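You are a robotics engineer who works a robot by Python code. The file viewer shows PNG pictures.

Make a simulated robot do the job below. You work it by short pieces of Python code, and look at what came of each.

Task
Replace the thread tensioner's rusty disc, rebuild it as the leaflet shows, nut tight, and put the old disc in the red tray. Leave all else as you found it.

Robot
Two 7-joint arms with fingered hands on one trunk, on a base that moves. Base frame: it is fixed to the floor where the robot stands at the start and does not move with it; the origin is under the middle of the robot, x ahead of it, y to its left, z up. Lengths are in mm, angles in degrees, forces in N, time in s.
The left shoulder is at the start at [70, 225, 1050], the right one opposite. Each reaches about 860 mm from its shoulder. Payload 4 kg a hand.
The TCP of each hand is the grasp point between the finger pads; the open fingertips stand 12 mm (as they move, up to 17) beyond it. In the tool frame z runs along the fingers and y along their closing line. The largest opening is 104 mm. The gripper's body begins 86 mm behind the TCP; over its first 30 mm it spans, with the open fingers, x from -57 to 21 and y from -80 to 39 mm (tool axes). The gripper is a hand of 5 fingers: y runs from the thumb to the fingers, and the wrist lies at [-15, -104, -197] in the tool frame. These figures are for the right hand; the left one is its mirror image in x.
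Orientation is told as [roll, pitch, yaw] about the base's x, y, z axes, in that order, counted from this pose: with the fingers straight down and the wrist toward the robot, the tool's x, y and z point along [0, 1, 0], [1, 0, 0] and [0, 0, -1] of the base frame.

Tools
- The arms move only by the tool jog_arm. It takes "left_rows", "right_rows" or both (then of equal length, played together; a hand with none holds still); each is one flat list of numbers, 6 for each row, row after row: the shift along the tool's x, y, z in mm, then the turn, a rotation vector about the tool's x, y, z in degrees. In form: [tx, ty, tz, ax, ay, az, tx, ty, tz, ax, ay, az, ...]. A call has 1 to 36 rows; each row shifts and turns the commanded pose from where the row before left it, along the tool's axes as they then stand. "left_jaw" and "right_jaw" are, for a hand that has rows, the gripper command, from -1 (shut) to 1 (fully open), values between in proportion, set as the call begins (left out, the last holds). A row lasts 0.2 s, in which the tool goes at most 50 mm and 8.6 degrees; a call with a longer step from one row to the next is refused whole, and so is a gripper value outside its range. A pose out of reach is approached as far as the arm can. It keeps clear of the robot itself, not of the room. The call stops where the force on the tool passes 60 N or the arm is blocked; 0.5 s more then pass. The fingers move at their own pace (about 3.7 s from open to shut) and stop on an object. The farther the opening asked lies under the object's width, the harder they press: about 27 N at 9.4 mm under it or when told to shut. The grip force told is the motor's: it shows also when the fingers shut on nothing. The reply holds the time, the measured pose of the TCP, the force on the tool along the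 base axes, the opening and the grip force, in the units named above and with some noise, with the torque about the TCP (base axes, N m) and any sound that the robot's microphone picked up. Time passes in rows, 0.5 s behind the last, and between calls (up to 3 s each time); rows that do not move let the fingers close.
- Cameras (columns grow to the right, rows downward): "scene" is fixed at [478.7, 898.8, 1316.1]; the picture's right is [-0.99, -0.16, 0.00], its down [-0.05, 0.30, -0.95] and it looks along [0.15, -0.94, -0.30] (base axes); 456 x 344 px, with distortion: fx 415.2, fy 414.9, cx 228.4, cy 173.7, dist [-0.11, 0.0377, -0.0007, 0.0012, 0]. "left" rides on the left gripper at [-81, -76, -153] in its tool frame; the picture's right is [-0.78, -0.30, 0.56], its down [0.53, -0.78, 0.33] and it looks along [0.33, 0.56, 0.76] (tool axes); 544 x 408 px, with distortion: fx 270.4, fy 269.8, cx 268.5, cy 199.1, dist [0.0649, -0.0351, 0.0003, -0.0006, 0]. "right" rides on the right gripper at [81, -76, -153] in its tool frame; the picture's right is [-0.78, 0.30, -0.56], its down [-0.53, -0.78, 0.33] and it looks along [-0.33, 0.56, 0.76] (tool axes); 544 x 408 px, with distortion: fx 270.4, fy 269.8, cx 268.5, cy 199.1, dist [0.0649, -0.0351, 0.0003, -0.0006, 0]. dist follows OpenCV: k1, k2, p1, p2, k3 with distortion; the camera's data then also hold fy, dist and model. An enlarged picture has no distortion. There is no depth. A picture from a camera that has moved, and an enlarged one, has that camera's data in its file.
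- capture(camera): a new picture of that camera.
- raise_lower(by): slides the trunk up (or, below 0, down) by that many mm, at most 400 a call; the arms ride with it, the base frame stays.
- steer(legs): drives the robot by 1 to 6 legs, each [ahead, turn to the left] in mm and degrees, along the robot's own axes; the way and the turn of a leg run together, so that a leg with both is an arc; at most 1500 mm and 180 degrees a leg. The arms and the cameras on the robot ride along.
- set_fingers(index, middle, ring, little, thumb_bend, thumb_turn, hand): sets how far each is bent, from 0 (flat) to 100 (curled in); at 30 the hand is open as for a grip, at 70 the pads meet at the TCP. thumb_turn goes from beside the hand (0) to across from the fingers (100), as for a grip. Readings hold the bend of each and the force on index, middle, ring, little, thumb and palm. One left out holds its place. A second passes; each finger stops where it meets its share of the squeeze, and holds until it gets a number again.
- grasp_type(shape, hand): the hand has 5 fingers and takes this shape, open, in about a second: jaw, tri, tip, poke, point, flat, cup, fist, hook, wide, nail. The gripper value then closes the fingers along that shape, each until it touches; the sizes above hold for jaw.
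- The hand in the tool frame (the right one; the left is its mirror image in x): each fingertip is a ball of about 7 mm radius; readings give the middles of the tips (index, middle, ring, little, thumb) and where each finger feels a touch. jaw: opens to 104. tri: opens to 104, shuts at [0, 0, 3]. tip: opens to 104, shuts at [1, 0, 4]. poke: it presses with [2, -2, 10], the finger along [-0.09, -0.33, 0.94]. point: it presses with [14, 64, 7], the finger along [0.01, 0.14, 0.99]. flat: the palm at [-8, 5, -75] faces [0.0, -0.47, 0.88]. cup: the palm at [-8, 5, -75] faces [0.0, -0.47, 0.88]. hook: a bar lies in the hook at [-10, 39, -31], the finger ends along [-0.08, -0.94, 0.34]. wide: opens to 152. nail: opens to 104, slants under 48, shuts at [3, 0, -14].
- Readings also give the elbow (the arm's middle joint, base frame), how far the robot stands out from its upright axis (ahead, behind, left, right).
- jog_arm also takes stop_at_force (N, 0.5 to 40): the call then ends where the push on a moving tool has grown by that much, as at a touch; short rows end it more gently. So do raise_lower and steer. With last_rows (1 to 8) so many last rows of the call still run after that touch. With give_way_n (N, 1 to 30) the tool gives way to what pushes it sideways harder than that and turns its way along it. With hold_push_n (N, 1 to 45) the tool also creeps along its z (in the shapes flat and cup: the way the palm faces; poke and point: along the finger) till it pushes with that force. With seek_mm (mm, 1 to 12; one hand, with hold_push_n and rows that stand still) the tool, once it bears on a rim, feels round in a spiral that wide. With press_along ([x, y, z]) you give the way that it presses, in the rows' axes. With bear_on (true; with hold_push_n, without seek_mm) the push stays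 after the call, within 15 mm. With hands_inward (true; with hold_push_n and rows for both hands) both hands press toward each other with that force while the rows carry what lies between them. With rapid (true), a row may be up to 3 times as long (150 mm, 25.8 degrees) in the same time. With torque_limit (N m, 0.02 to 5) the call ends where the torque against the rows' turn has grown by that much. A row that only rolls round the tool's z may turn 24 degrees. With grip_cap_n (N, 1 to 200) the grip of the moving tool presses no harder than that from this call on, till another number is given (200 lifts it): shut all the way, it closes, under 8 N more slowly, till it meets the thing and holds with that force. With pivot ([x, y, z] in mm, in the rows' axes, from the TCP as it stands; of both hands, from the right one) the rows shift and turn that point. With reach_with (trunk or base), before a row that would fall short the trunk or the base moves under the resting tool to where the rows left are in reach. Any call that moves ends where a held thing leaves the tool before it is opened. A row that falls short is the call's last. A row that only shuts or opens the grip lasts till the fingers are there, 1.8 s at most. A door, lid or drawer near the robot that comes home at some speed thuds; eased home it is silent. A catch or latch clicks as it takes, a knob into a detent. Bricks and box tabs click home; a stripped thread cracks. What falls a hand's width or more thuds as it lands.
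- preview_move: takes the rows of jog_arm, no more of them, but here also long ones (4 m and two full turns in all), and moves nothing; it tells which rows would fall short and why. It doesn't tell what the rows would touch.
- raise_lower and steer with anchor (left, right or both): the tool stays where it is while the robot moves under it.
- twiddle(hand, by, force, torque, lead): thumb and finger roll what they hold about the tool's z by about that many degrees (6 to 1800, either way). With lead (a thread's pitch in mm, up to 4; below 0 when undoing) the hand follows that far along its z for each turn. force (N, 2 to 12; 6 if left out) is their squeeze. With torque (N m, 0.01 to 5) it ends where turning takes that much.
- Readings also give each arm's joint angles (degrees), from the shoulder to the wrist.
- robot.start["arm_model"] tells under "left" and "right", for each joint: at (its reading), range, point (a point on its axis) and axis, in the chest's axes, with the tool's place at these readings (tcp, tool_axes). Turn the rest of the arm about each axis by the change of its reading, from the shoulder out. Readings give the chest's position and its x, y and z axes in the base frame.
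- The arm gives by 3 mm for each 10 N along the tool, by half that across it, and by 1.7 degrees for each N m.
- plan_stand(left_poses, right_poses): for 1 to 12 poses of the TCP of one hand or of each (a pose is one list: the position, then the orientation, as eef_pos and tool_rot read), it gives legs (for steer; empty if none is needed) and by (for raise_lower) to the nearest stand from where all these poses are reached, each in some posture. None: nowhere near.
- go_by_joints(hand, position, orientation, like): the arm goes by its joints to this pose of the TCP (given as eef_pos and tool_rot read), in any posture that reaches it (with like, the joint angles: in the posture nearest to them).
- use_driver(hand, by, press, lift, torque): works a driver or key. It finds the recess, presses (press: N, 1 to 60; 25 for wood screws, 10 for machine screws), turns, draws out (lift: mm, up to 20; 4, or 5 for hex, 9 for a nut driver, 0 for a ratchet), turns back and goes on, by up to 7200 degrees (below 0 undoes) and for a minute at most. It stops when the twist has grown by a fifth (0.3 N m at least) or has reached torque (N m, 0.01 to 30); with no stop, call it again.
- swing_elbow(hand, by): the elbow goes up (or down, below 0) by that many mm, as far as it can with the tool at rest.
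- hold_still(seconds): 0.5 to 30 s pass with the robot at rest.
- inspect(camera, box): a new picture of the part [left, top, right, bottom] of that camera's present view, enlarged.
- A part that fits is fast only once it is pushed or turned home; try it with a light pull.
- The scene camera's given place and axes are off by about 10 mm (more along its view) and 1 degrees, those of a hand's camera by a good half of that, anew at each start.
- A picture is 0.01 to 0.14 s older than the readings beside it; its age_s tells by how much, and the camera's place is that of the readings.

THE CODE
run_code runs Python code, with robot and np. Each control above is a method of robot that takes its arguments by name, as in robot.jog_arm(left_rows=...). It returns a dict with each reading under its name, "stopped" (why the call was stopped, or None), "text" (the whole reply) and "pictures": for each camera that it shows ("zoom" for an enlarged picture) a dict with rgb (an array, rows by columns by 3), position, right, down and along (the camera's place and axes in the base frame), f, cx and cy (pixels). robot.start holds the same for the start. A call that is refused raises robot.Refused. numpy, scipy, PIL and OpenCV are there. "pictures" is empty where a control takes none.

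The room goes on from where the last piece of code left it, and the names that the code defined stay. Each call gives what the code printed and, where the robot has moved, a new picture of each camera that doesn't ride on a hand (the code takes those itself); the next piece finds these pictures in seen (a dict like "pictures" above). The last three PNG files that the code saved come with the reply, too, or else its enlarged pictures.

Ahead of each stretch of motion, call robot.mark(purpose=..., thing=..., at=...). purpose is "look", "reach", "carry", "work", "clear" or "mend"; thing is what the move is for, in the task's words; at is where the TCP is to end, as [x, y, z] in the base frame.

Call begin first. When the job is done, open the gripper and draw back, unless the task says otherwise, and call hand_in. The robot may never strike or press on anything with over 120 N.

Request:
begin()

```text
The code runs in /workdir/runs/start0.
time_s: 0.0
left_eef_pos: [561.8, 240.6, 1066.4]
left_tool_rot: [-0.1, 0.0, 0.0]
left_contact_force: [-0.9, 0.0, 0.2]
left_moment: [-0.02, 0.02, -0.01]
left_finger_gap: 103.9
left_gripper_force: 0.0
left_shape: jaw
left_bend: [30.0, 30.0, 30.0, 30.0, 30.0, 97.0]
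left_finger forces: [0.0, 0.1, 0.0, 0.0, 0.0, 0.0]
left_fingertips: [[-5.5, 58.3, 3.0], [10.9, 58.2, 3.7], [29.0, 60.1, -0.3], [43.3, 57.5, -19.2], [-0.1, -58.9, 0.9]]
left_joint angles: [80.8, 36.8, -34.0, 99.7, 55.4, -115.2, 36.8]
left_elbow: [340.0, 412.4, 1023.2]
right_eef_pos: [457.3, -237.0, 1078.2]
right_tool_rot: [0.0, 0.1, 0.0]
right_contact_force: [-0.1, -0.4, 0.3]
right_moment: [0.0, 0.0, 0.01]
right_finger_gap: 103.6
right_gripper_force: 0.0
right_shape: jaw
right_bend: [30.0, 30.0, 30.0, 30.0, 30.0, 97.0]
right_finger forces: [0.0, 0.0, 0.0, 0.1, 0.0, 0.0]
right_fingertips: [[5.8, 58.6, 2.2], [-11.5, 58.4, 4.5], [-27.4, 59.1, -0.5], [-42.8, 56.7, -19.0], [0.5, -58.2, 2.4]]
right_joint angles: [91.1, 51.0, -42.9, 118.3, 77.8, -115.2, 55.5]
right_elbow: [289.7, -470.7, 1069.7]
trunk travel left (down, up): [-545.0, 395.0]
robot x, y, heading: [-0.7, 1.3, -0.4]
stands out: [638.0, 270.0, 494.0, 552.0]
chest position: [0.2, 0.4, 1050.5]
chest axes: [[1.0, 0.0, -0.0002], [0.0, 1.0, 0.0], [0.0002, 0.0, 1.0]]
at 0 s; pictures: scene
```

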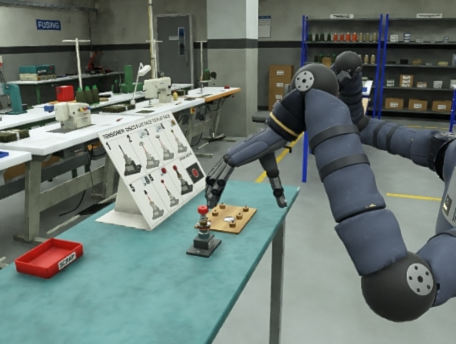

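```python
from PIL import Image
import json
def save(p,name,scale=1):
    im=Image.fromarray(p['rgb'])
    if scale!=1: im=im.resize((int(im.width*scale),int(im.height*scale)),Image.LANCZOS)
    im.save(name)
print(robot.start.keys())
print(robot.start['arm_model'])
r=robot.inspect(camera='scene',box=[90,100,220,240]); print(r['text']); save(r['pictures']['zoom'],'a.png')
print({k:v for k,v in r['pictures']['zoom'].items() if k!='rgb'}, r['pictures']['zoom']['rgb'].shape)
L0=robot.capture(camera='left'); save(L0['pictures']['left'],'b.png',2)
R0=robot.capture(camera='right'); save(R0['pictures']['right'],'c.png',2)
print({k:v for k,v in L0['pictures']['left'].items() if k!='rgb'})
```

```text
dict_keys(['stopped', 'text', 'time_s', 'left_eef_pos', 'left_tool_rot', 'left_contact_force', 'left_moment', 'left_finger_gap', 'left_gripper_force', 'left_shape', 'left_bend', 'left_finger forces', 'left_fingertips', 'left_joint angles', 'left_elbow', 'right_eef_pos', 'right_tool_rot', 'right_contact_force', 'right_moment', 'right_finger_gap', 'right_gripper_force', 'right_shape', 'right_bend', 'right_finger forces', 'right_fingertips', 'right_joint angles', 'right_elbow', 'trunk travel left (down, up)', 'robot x, y, heading', 'stands out', 'chest position', 'chest axes', 'pictures', 'arm_model'])
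{'left': {'at': [80.79, 36.77, -33.99, 99.75, 55.44, -115.17, 36.84], 'range': [[-66.0, 170.0], [-23.0, 147.0], [-147.0, 147.0], [2.0, 144.0], [-164.0, 164.0], [-115.0, 115.0], [-172.0, 172.0]], 'point': [[69.8, 155.0, 0.1], [69.8, 225.0, 0.1], [148.1, 284.3, -12.6], [340.0, 413.6, -26.9], [389.1, 370.0, 50.1], [457.1, 255.7, 213.6], [490.2, 255.6, 169.7]], 'axis': [[0.0, -1.0, 0.0], [0.1599, 0.0, 0.9871], [-0.7907, -0.5986, 0.1281], [0.4006, -0.6642, -0.6311], [-0.3223, 0.5426, -0.7757], [-0.4791, -0.8002, -0.3607], [-0.6019, 0.0003, 0.7986]], 'slides': [False, False, False, False, False, False, False], 'tcp': [561.5, 240.6, 16.4], 'tool_axes': [[0.0002, 1.0, -0.0002], [1.0, -0.0002, 0.0001], [0.0001, -0.0002, -1.0]]}, 'right': {'at': [91.07, 50.97, -42.85, 118.32, 77.84, -115.17, 55.49], 'range': [[-66.0, 170.0], [-23.0, 147.0], [-147.0, 147.0], [2.0, 144.0], [-164.0, 164.0], [-115.0, 115.0], [-172.0, 172.0]], 'point': [[69.8, -155.0, 0.1], [69.8, -225.0, 0.1], [132.1, -301.9, 1.3], [287.9, -472.8, 18.9], [319.1, -408.4, 90.5], [351.6, -251.2, 227.1], [384.7, -251.3, 183.2]], 'axis': [[0.0, -1.0, 0.0], [0.0189, 0.0, -0.9998], [0.6296, -0.7768, 0.0119], [-0.5822, -0.4617, 0.6692], [0.154, 0.7456, 0.6483], [0.6578, -0.567, 0.4958], [0.6018, -0.0002, -0.7987]], 'slides': [False, False, False, False, False, False, False], 'tcp': [456.0, -236.3, 29.9], 'tool_axes': [[0.0006, 1.0, 0.0002], [1.0, -0.0006, 0.0], [0.0, 0.0002, -1.0]]}}
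2.44 times; it has an f, cx and cy of its own
{'position': array([ 478.7,  898.8, 1316.1]), 'right': array([-0.9874, -0.158 ,  0.    ]), 'down': array([-0.0476,  0.2976, -0.9535]), 'along': array([ 0.1506, -0.9415, -0.3014]), 'f': 1011.4, 'cx': 409.4, 'cy': 182.5, 'age_s': 0.101} (347, 456, 3)
{'position': array([ 485.4,  160.3, 1218.2]), 'right': array([-0.2954, -0.7758, -0.5575]), 'down': array([-0.7767,  0.5348, -0.3328]), 'along': array([ 0.5564,  0.3347, -0.7606]), 'f': 270.4, 'cx': 268.5, 'cy': 199.1, 'fy': 269.8, 'dist': array([ 0.0649, -0.0351,  0.0003, -0.0006,  0.    ]), 'model': 'radial', 'age_s': 0.108}
at 0 s; pictures: a.png, b.png, c.png
```

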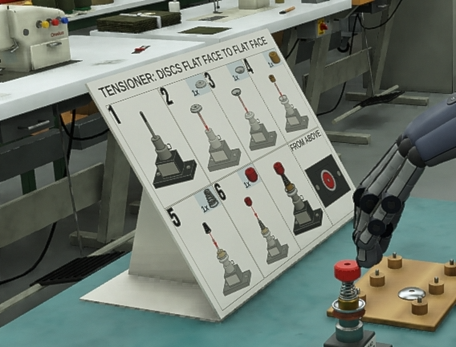

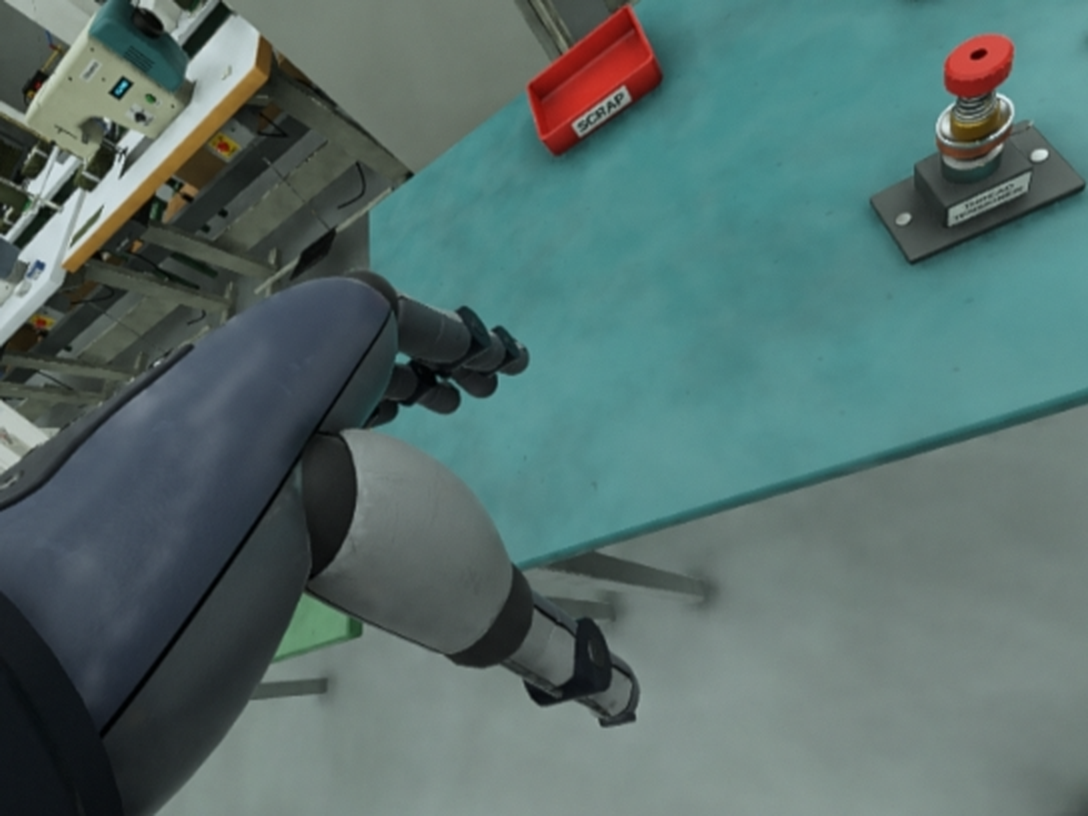

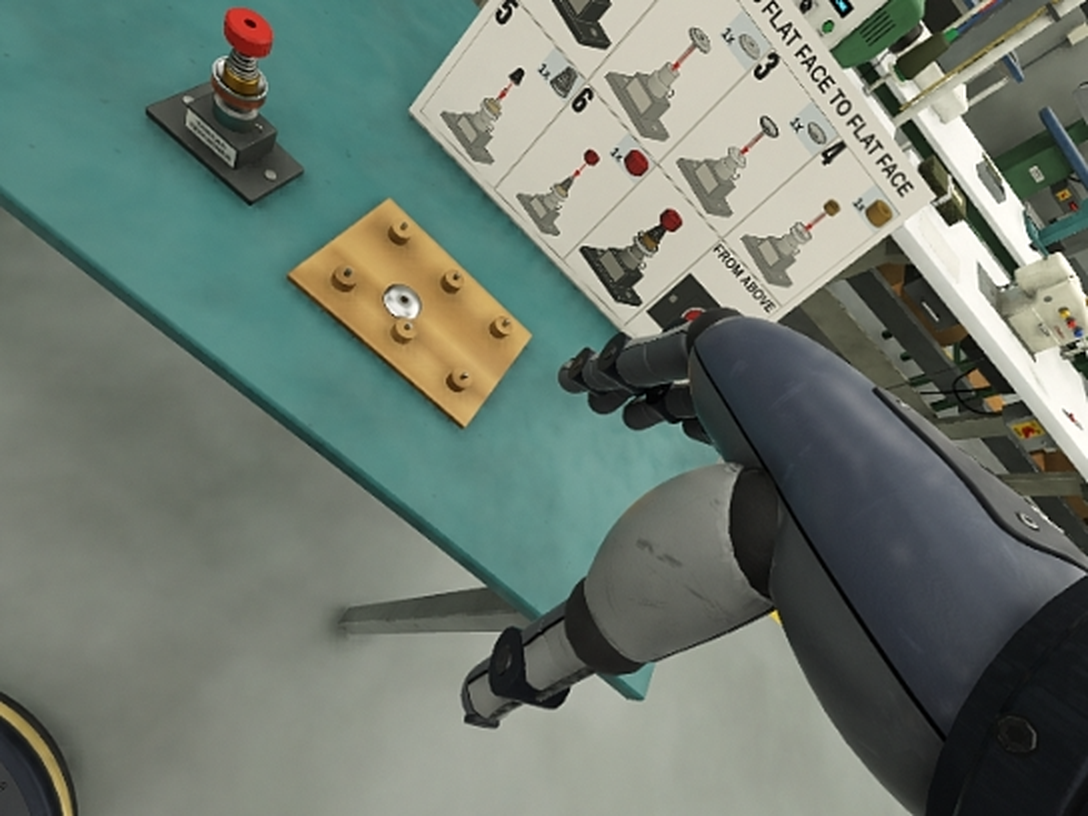

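```python
def zoom(cam,box,name,scale=2):
    r=robot.inspect(camera=cam,box=box); p=r['pictures']['zoom']; save(p,name,scale); print(r['text'], p['rgb'].shape); return p
z1=zoom('right',[290,0,400,80],'a.png')
z2=zoom('right',[330,40,460,150],'b.png')
z3=zoom('right',[210,0,350,130],'c.png')
```

```text
5.04 times; it has an f, cx and cy of its own (410, 544, 3)
3.78 times; it has an f, cx and cy of its own (410, 544, 3)
3.25 times; it has an f, cx and cy of its own (410, 544, 3)
at 0 s; pictures: a.png, b.png, c.png
```

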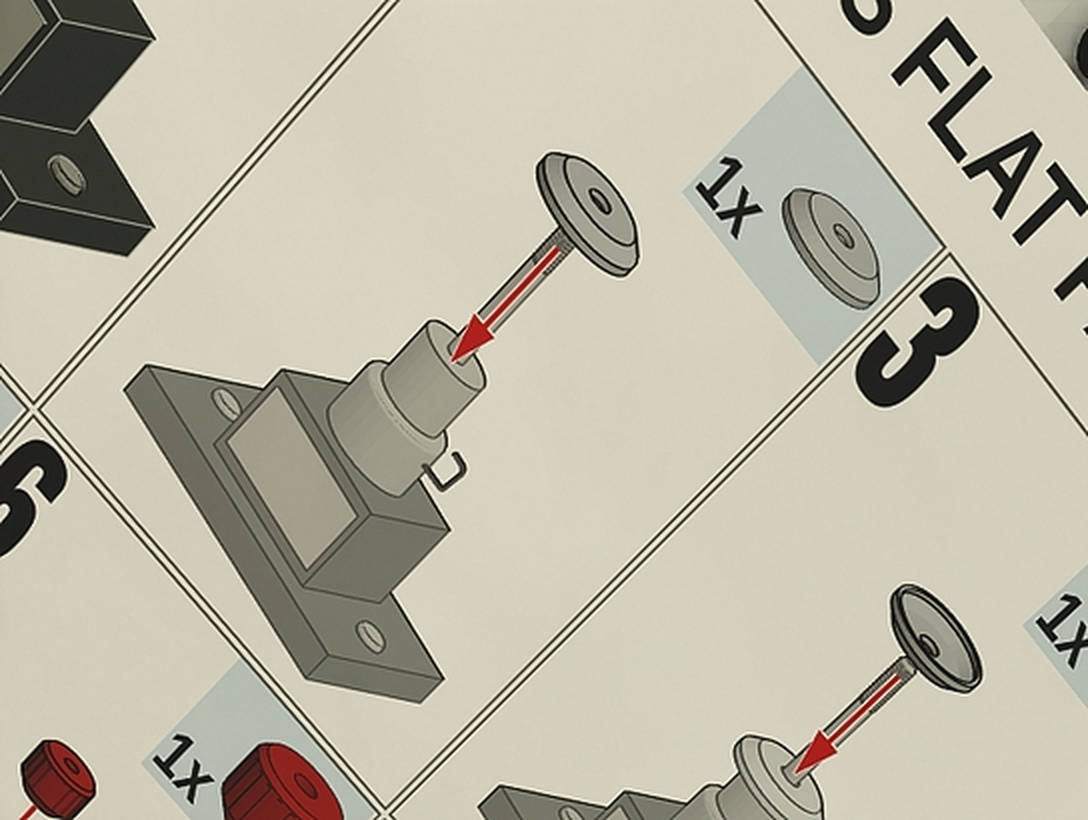

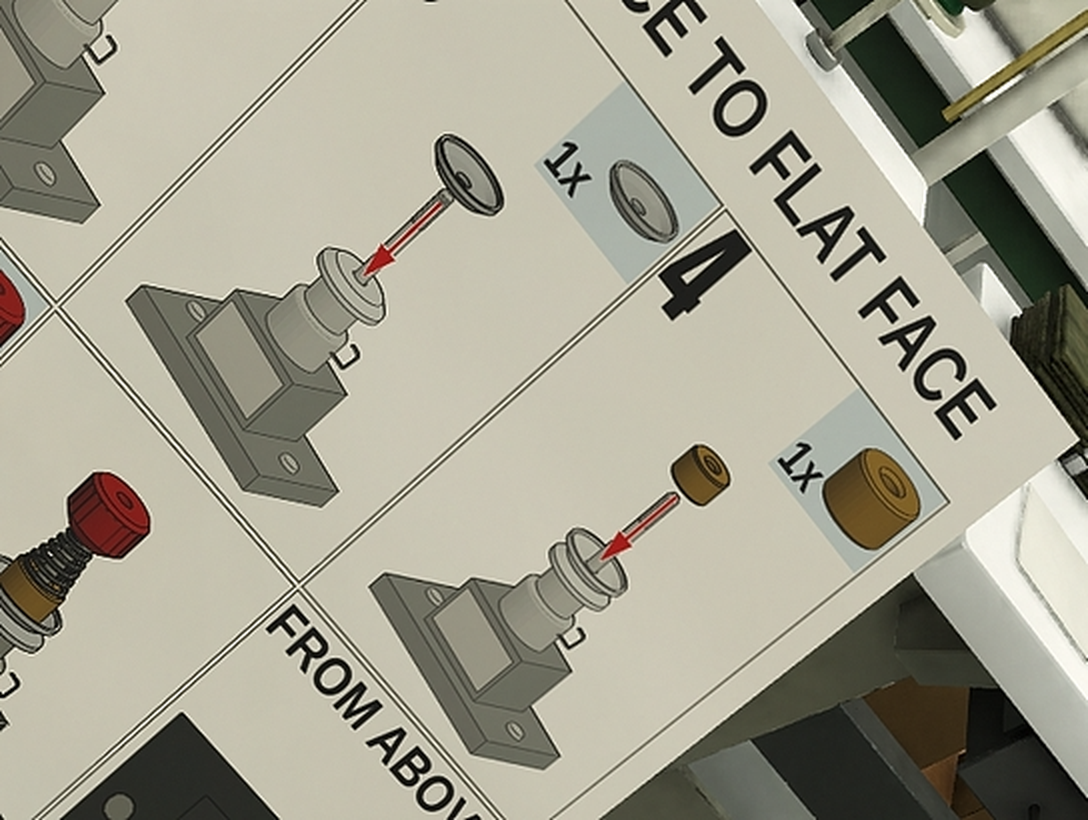

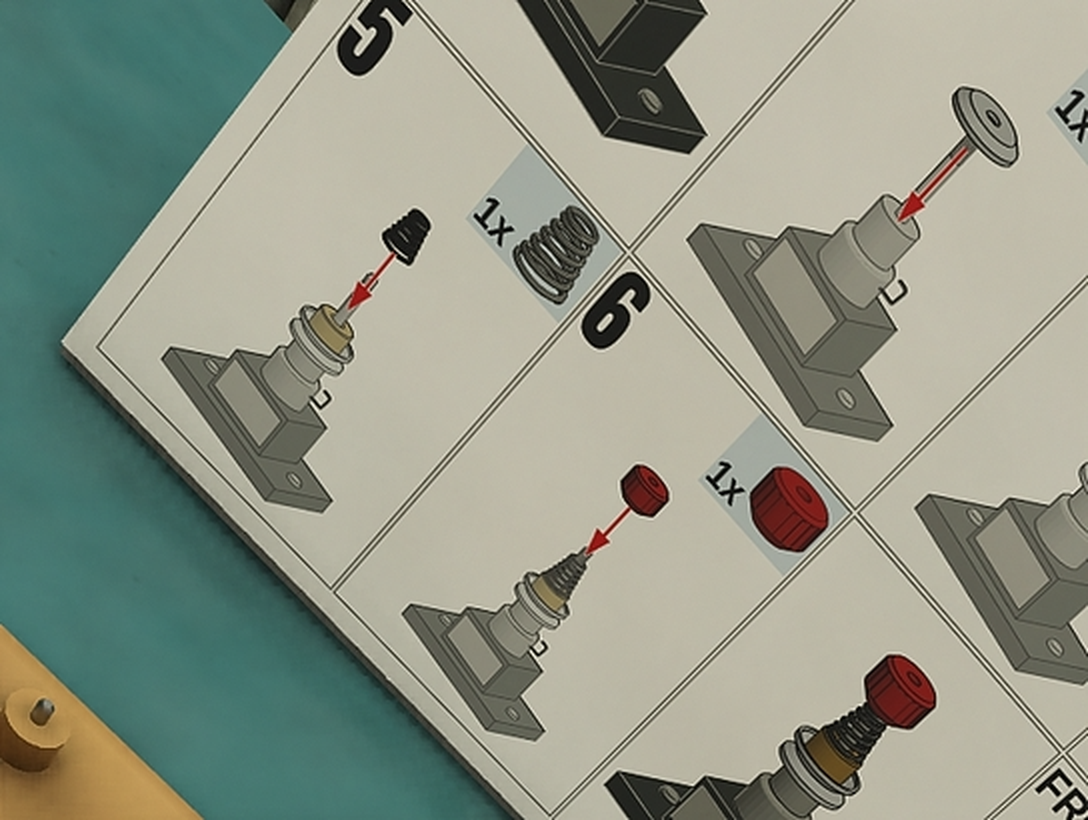

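```python
zR=zoom('right',[70,0,160,105],'a.png')
zL=zoom('left',[430,10,544,135],'b.png')
zB=zoom('right',[140,95,270,215],'c.png')
```

```text
4.00 times; it has an f, cx and cy of its own (410, 544, 3)
3.31 times; it has an f, cx and cy of its own (410, 544, 3)
3.43 times; it has an f, cx and cy of its own (410, 544, 3)
at 0 s; pictures: a.png, b.png, c.png
```

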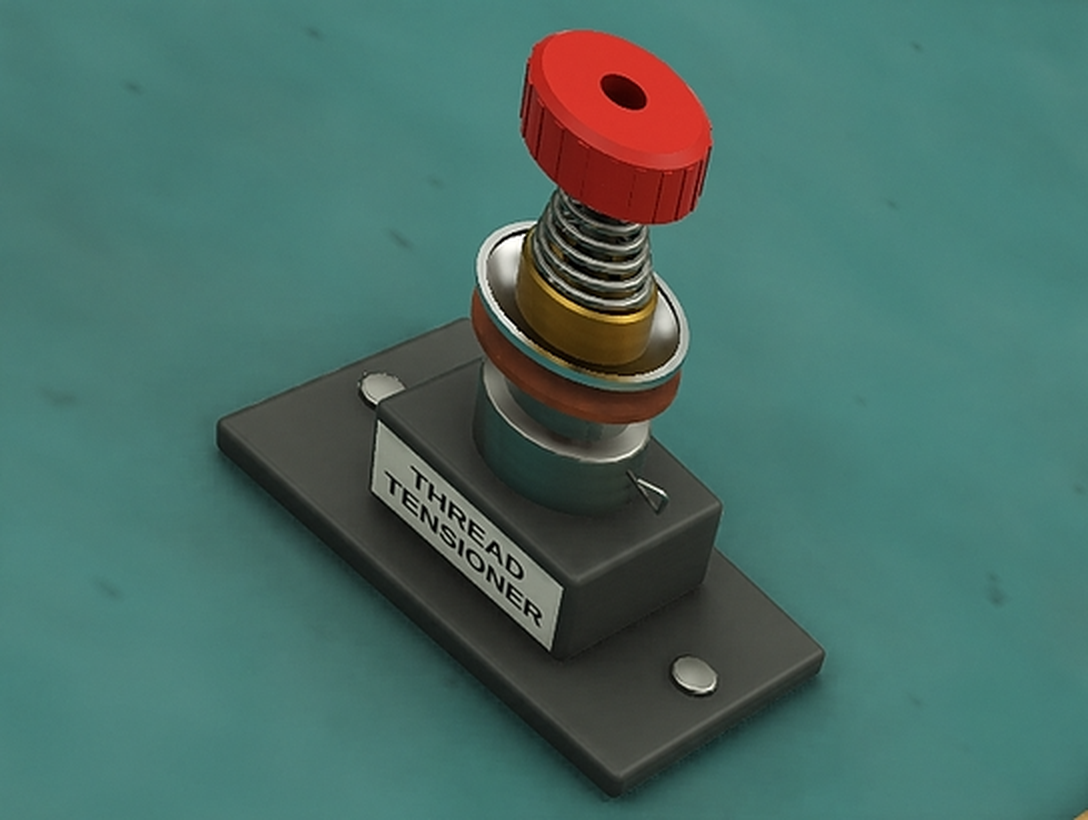

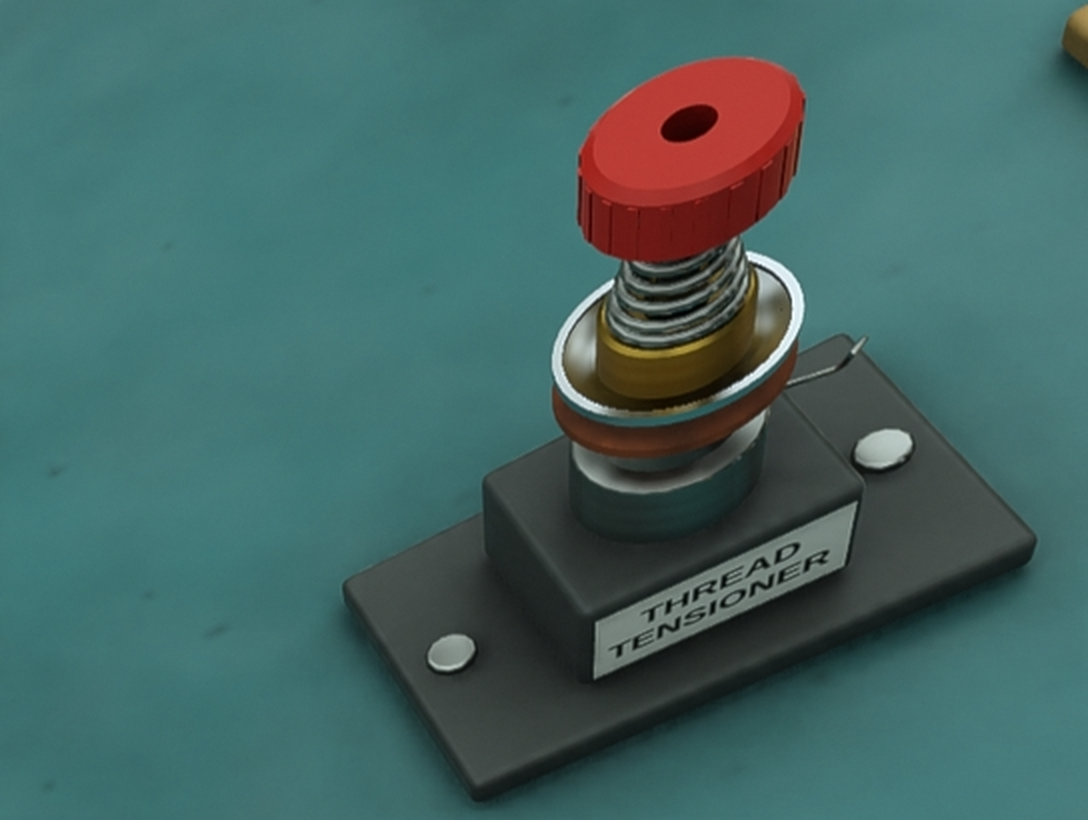

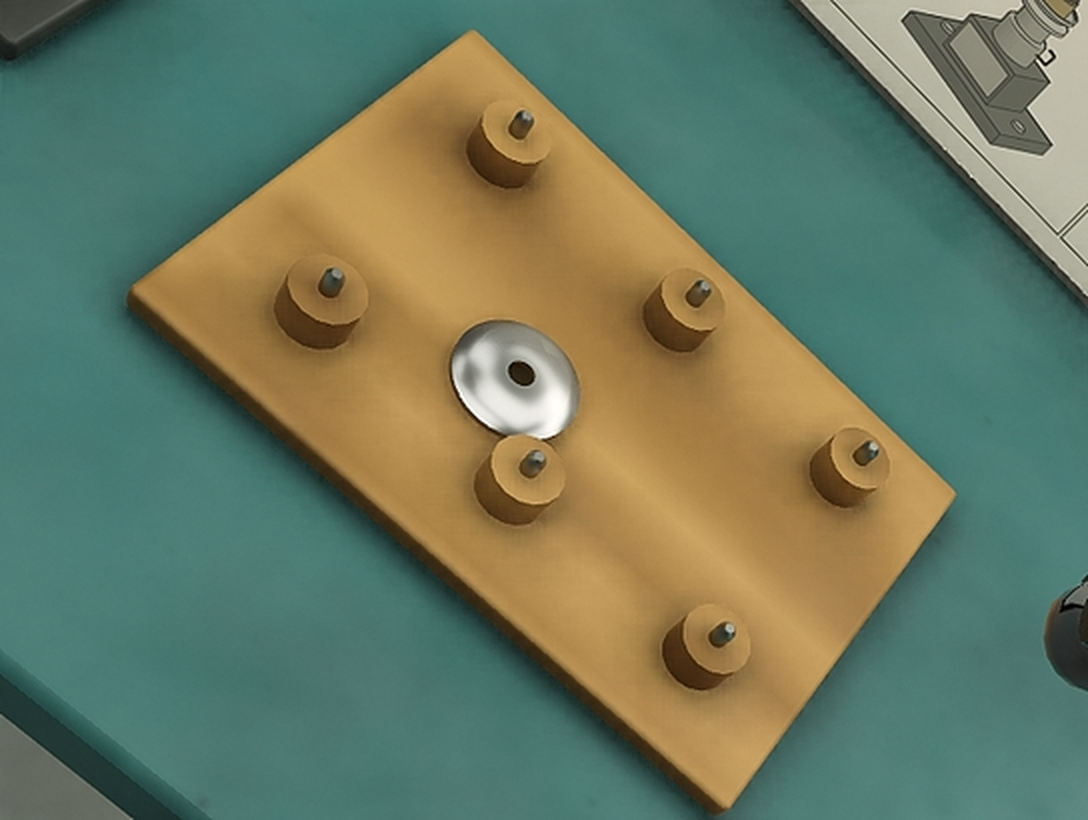

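```python
zS=zoom('scene',[175,200,235,260],'a.png')
zS2=zoom('scene',[200,195,264,240],'b.png')
zD=zoom('right',[170,125,230,180],'c.png')
```

```text
5.71 times; it has an f, cx and cy of its own (347, 456, 3)
7.10 times; it has an f, cx and cy of its own (347, 456, 3)
7.47 times; it has an f, cx and cy of its own (410, 544, 3)
at 0 s; pictures: a.png, b.png, c.png
```

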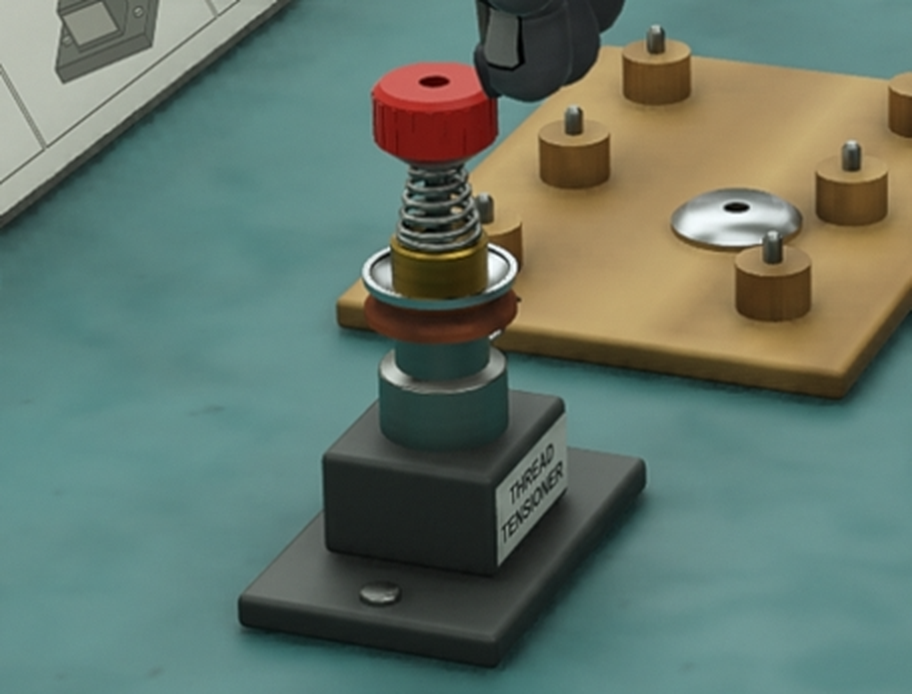

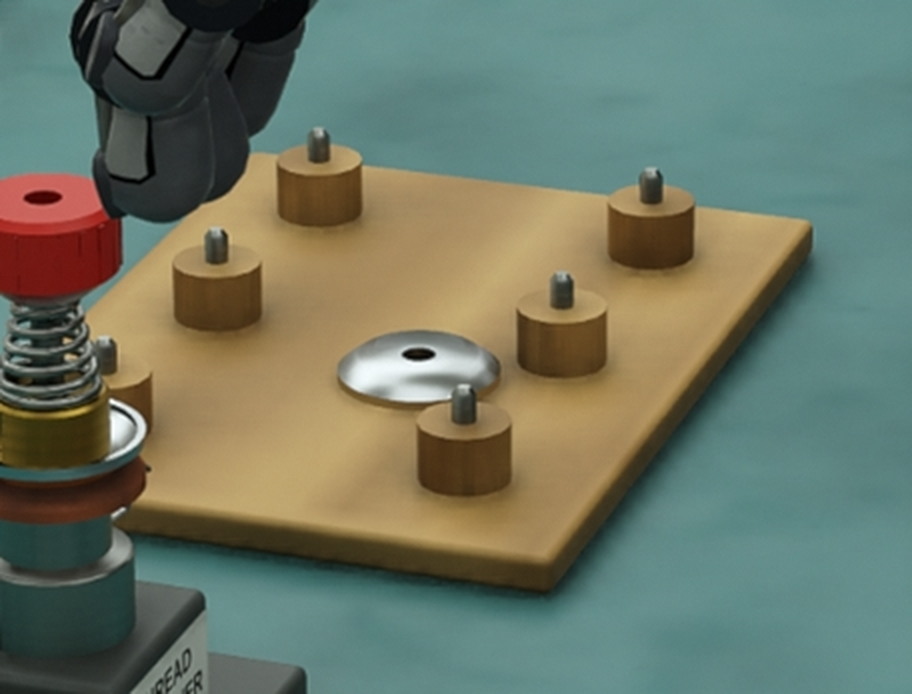

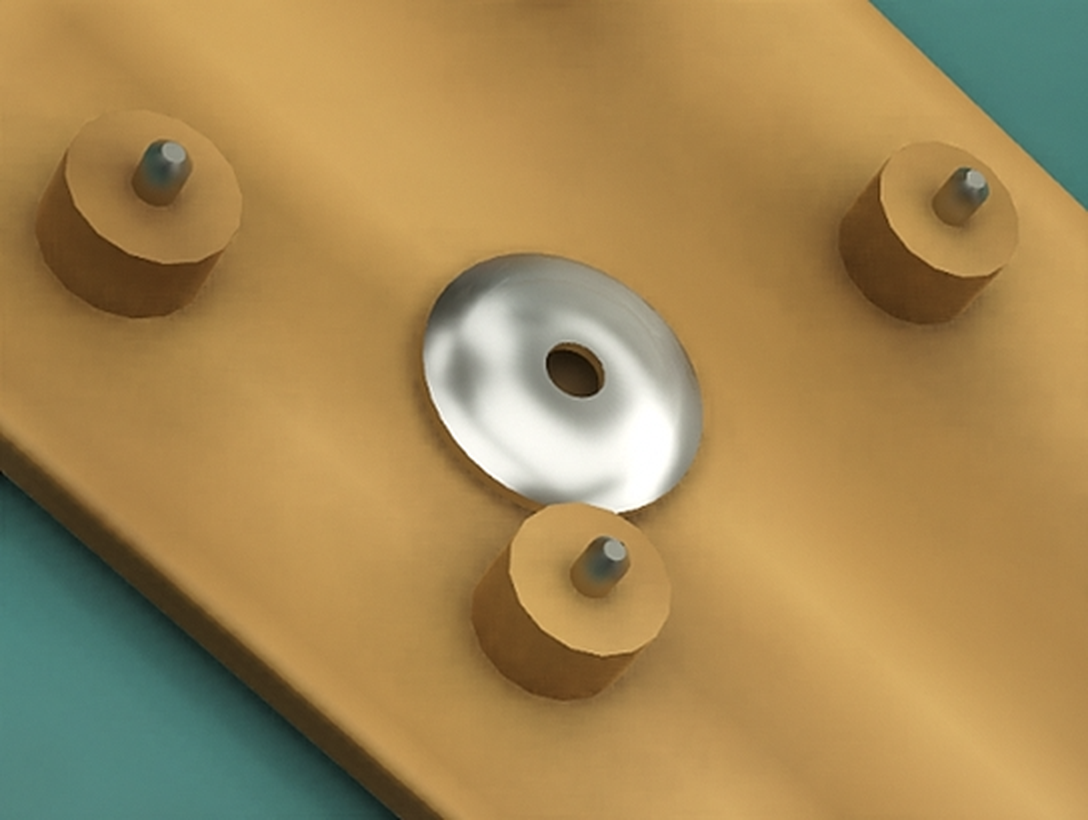

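```python
import cv2
from scipy.spatial.transform import Rotation as Rot
from scipy.optimize import least_squares
np.set_printoptions(precision=2,suppress=True,linewidth=150)
def ray(p,u,v,s=2):
    u=(u+0.5)/s-0.5; v=(v+0.5)/s-0.5
    if 'dist' in p:
        K=np.array([[p['f'],0,p['cx']],[0,p['fy'],p['cy']],[0,0,1]])
        x,y=cv2.undistortPoints(np.array([[[u,v]]],float),K,np.array(p['dist']))[0,0]
    else:
        x=(u-p['cx'])/p['f']; y=(v-p['cy'])/p['f']
    d=x*p['right']+y*p['down']+p['along']
    return np.array(p['position'],float),d/np.linalg.norm(d)
def tri(rays):
    A=np.zeros((3,3));b=np.zeros(3)
    for o,d in rays:
        M=np.eye(3)-np.outer(d,d);A+=M;b+=M@o
    X=np.linalg.solve(A,b)
    return X,[round(float(np.linalg.norm(np.cross(X-o,d))),2) for o,d in rays]
def onz(r,z):
    o,d=r; return o+d*(z-o[2])/d[2]
print('nut',tri([ray(zR,623,91),ray(zL,689,123)]),tri([ray(zR,623,91),ray(zL,689,123),ray(zS,434,81)]))
print('screw+',tri([ray(zR,381,388),ray(zL,451,652)]),tri([ray(zR,381,388),ray(zL,451,652),ray(zS,380,592)]))
print('screw-',tri([ray(zR,694,674),ray(zL,884,449)]))
print('near+',tri([ray(zR,218,425),ray(zL,477,787)]),tri([ray(zR,218,425),ray(zL,477,787),ray(zS,495,638)]))
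print('near-',tri([ray(zR,617,776),ray(zL,1036,537)]),tri([ray(zR,617,776),ray(zL,1036,537),ray(zS,645,460)]))
pegR={'N1':(335,274),'N2':(537,457),'N3':(728,629),'F1':(526,117),'F2':(704,286),'F3':(872,447)}
pegS={'N1':(464,387),'N2':(562,274),'N3':(651,170),'F1':(105,339),'F2':(216,231),'F3':(319,130)}
for k in pegR: print(k,tri([ray(zB,*pegR[k]),ray(zS2,*pegS[k])]))
print('disc',tri([ray(zB,521,373),ray(zS2,418,353)]))
for z in (zR,zL,zB,zS): print({k:v for k,v in z.items() if k!='rgb'})
```

```text
nut (array([703.7 ,  -6.45, 946.63]), [0.55, 0.55]) (array([695.25,  -5.98, 946.73]), [5.53, 7.27, 12.13])
screw+ (array([711.91,  30.34, 841.32]), [0.06, 0.06]) (array([701.99,  30.22, 844.5 ]), [6.28, 7.21, 12.5])
screw- (array([698.09, -42.07, 841.9 ]), [0.58, 0.58])
near+ (array([684.9 ,  43.34, 836.76]), [0.27, 0.27]) (array([674.84,  42.81, 841.55]), [6.23, 7.08, 11.94])
near- (array([667.44, -44.79, 840.12]), [0.67, 0.67]) (array([659.15, -44.02, 841.51]), [6.89, 6.43, 12.73])
N1 (array([ 639.34, -128.6 ,  860.54]), [9.73, 9.73])
N2 (array([ 628.51, -187.02,  860.48]), [10.03, 10.03])
N3 (array([ 617.82, -245.73,  860.46]), [10.33, 10.33])
F1 (array([ 711.74, -142.05,  860.91]), [10.11, 10.11])
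F2 (array([ 701.1 , -200.15,  860.97]), [10.54, 10.54])
F3 (array([ 690.04, -258.32,  861.35]), [10.77, 10.77])
disc (array([ 655.7 , -174.65,  847.09]), [10.19, 10.19])
{'position': array([ 381.2, -154.6, 1232.1]), 'right': array([ 0.3 , -0.78,  0.56]), 'down': array([-0.78, -0.53, -0.33]), 'along': array([ 0.56, -0.33, -0.76]), 'f': 1082.2, 'cx': 869.3, 'cy': 777.0, 'age_s': 0.107}
{'position': array([ 485.4,  160.3, 1218.2]), 'right': array([-0.3 , -0.78, -0.56]), 'down': array([-0.78,  0.53, -0.33]), 'along': array([ 0.56,  0.33, -0.76]), 'f': 894.7, 'cx': -366.3, 'cy': 616.5, 'age_s': 0.108}
{'position': array([ 381.2, -154.6, 1232.1]), 'right': array([ 0.3 , -0.78,  0.56]), 'down': array([-0.78, -0.53, -0.33]), 'along': array([ 0.56, -0.33, -0.76]), 'f': 927.4, 'cx': 486.7, 'cy': 354.9, 'age_s': 0.107}
{'position': array([ 478.7,  898.8, 1316.1]), 'right': array([-0.99, -0.16,  0.  ]), 'down': array([-0.05,  0.3 , -0.95]), 'along': array([ 0.15, -0.94, -0.3 ]), 'f': 2372.8, 'cx': 362.8, 'cy': -150.3, 'age_s': 0.101}
at 0 s; pictures: none, as the robot has not moved
```

```python
zT=zoom('left',[255,0,340,85],'a.png')
zTS=zoom('scene',[10,230,90,285],'b.png')
zH=zoom('scene',[195,150,305,215],'c.png')
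P=[]
for i in range(10):
    r=robot.capture(camera='right'); p=r['pictures']['right']; P.append(np.r_[p['position'],p['along']*1000,p['right']*1000])
print(r.keys()); print(r['text'])
P=np.array(P);print(P)
```

```text
4.99 times; it has an f, cx and cy of its own (410, 544, 3)
5.27 times; it has an f, cx and cy of its own (347, 456, 3)
4.13 times; it has an f, cx and cy of its own (347, 456, 3)
dict_keys(['stopped', 'text', 'taken', 'pictures'])
taken
[[ 381.2 -154.6 1232.1  555.  -334.2 -761.8  295.6 -776.8  556.1]
 [ 381.2 -154.6 1232.1  555.  -334.2 -761.8  295.6 -776.8  556.1]
 [ 381.2 -154.6 1232.1  555.  -334.2 -761.8  295.6 -776.8  556.1]
 [ 381.2 -154.6 1232.1  555.  -334.2 -761.8  295.6 -776.8  556.1]
 [ 381.2 -154.6 1232.1  555.  -334.2 -761.8  295.6 -776.8  556.1]
 [ 381.2 -154.6 1232.1  555.  -334.2 -761.8  295.6 -776.8  556.1]
 [ 381.2 -154.6 1232.1  555.  -334.2 -761.8  295.6 -776.8  556.1]
 [ 381.2 -154.6 1232.1  555.  -334.2 -761.8  295.6 -776.8  556.1]
 [ 381.2 -154.6 1232.1  555.  -334.2 -761.8  295.6 -776.8  556.1]
 [ 381.2 -154.6 1232.1  555.  -334.2 -761.8  295.6 -776.8  556.1]]
at 0 s; pictures: a.png, b.png, c.png
```

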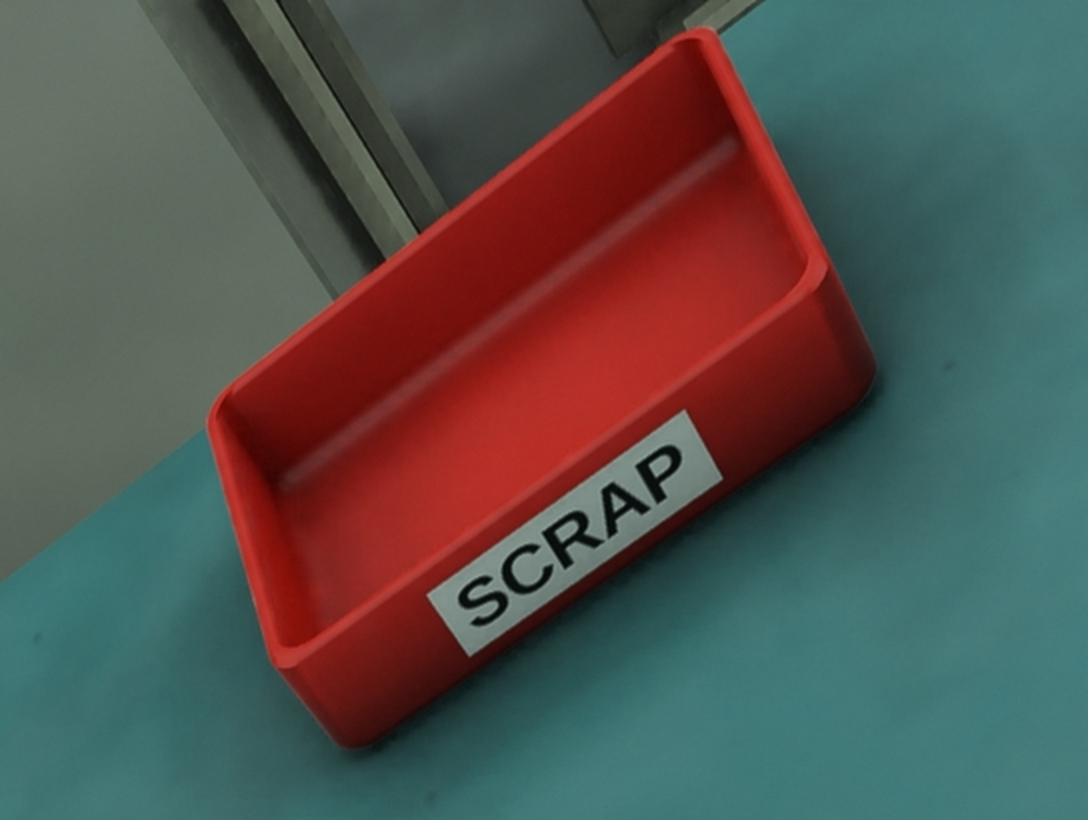

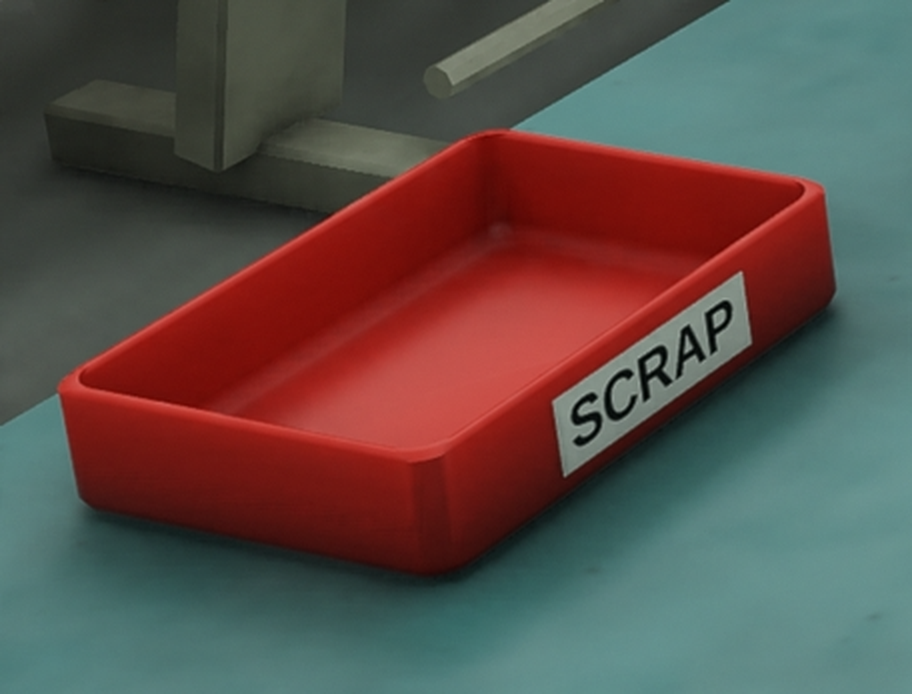

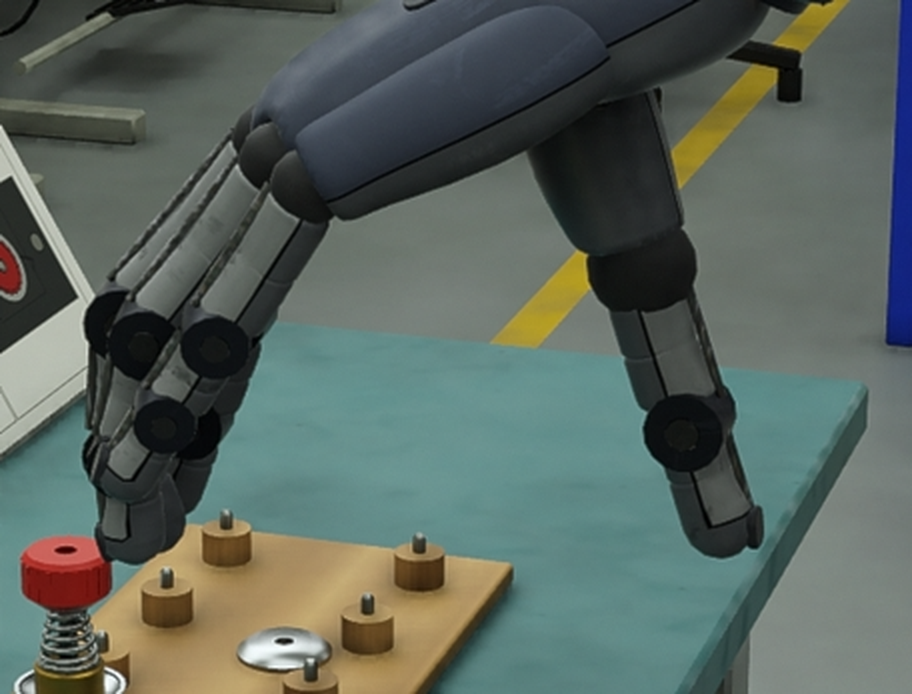

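```python
def Z(cam,box):
    return robot.inspect(camera=cam,box=[int(round(b)) for b in box])['pictures']['zoom']
def mosaic(ps,name,s=1,cols=2):
    ims=[Image.fromarray(p['rgb'] if isinstance(p,dict) else p) for p in ps]
    ims=[i.resize((int(i.width*s),int(i.height*s)),Image.LANCZOS) for i in ims]
    w=max(i.width for i in ims);h=max(i.height for i in ims)
    rows=(len(ims)+cols-1)//cols
    M=Image.new('RGB',(w*cols,h*rows))
    for k,i in enumerate(ims): M.paste(i,((k%cols)*w,(k//cols)*h))
    M.save(name)
fRi=Z('right',[265,155,345,215]); fRt=Z('right',[215,310,295,370])
fLi=Z('left',[195,150,275,210]); fLt=Z('left',[255,310,335,370])
mosaic([fRi,fRt,fLi,fLt],'a.png')
for a,b in zip([(427,595),(684,410),(722,478),(470,657),(282,660),(824,262),(706,30),(210,412)],[(553,402),(742,272),(751,342),(563,477),(428,458),(820,188),(490,130),(62,384)]):
    print(tri([ray(zT,*a),ray(zTS,*b)]))
save(robot.capture(camera='scene')['pictures']['scene'],'b.png',2)
```

```text
(array([983.05, 171.95, 866.61]), [11.61, 11.61])
(array([973.35, 114.1 , 866.33]), [11.6, 11.6])
(array([973.46, 114.17, 849.03]), [11.45, 11.45])
(array([983.26, 172.11, 848.94]), [11.42, 11.42])
(array([991.16, 202.51, 871.45]), [12.25, 12.25])
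(array([972.87,  80.48, 870.1 ]), [12.19, 12.19])
(array([1060.27,   66.77,  870.32]), [11.31, 11.31])
(array([1080.09,  188.67,  872.02]), [11.73, 11.73])
at 0 s; pictures: a.png, b.png
```

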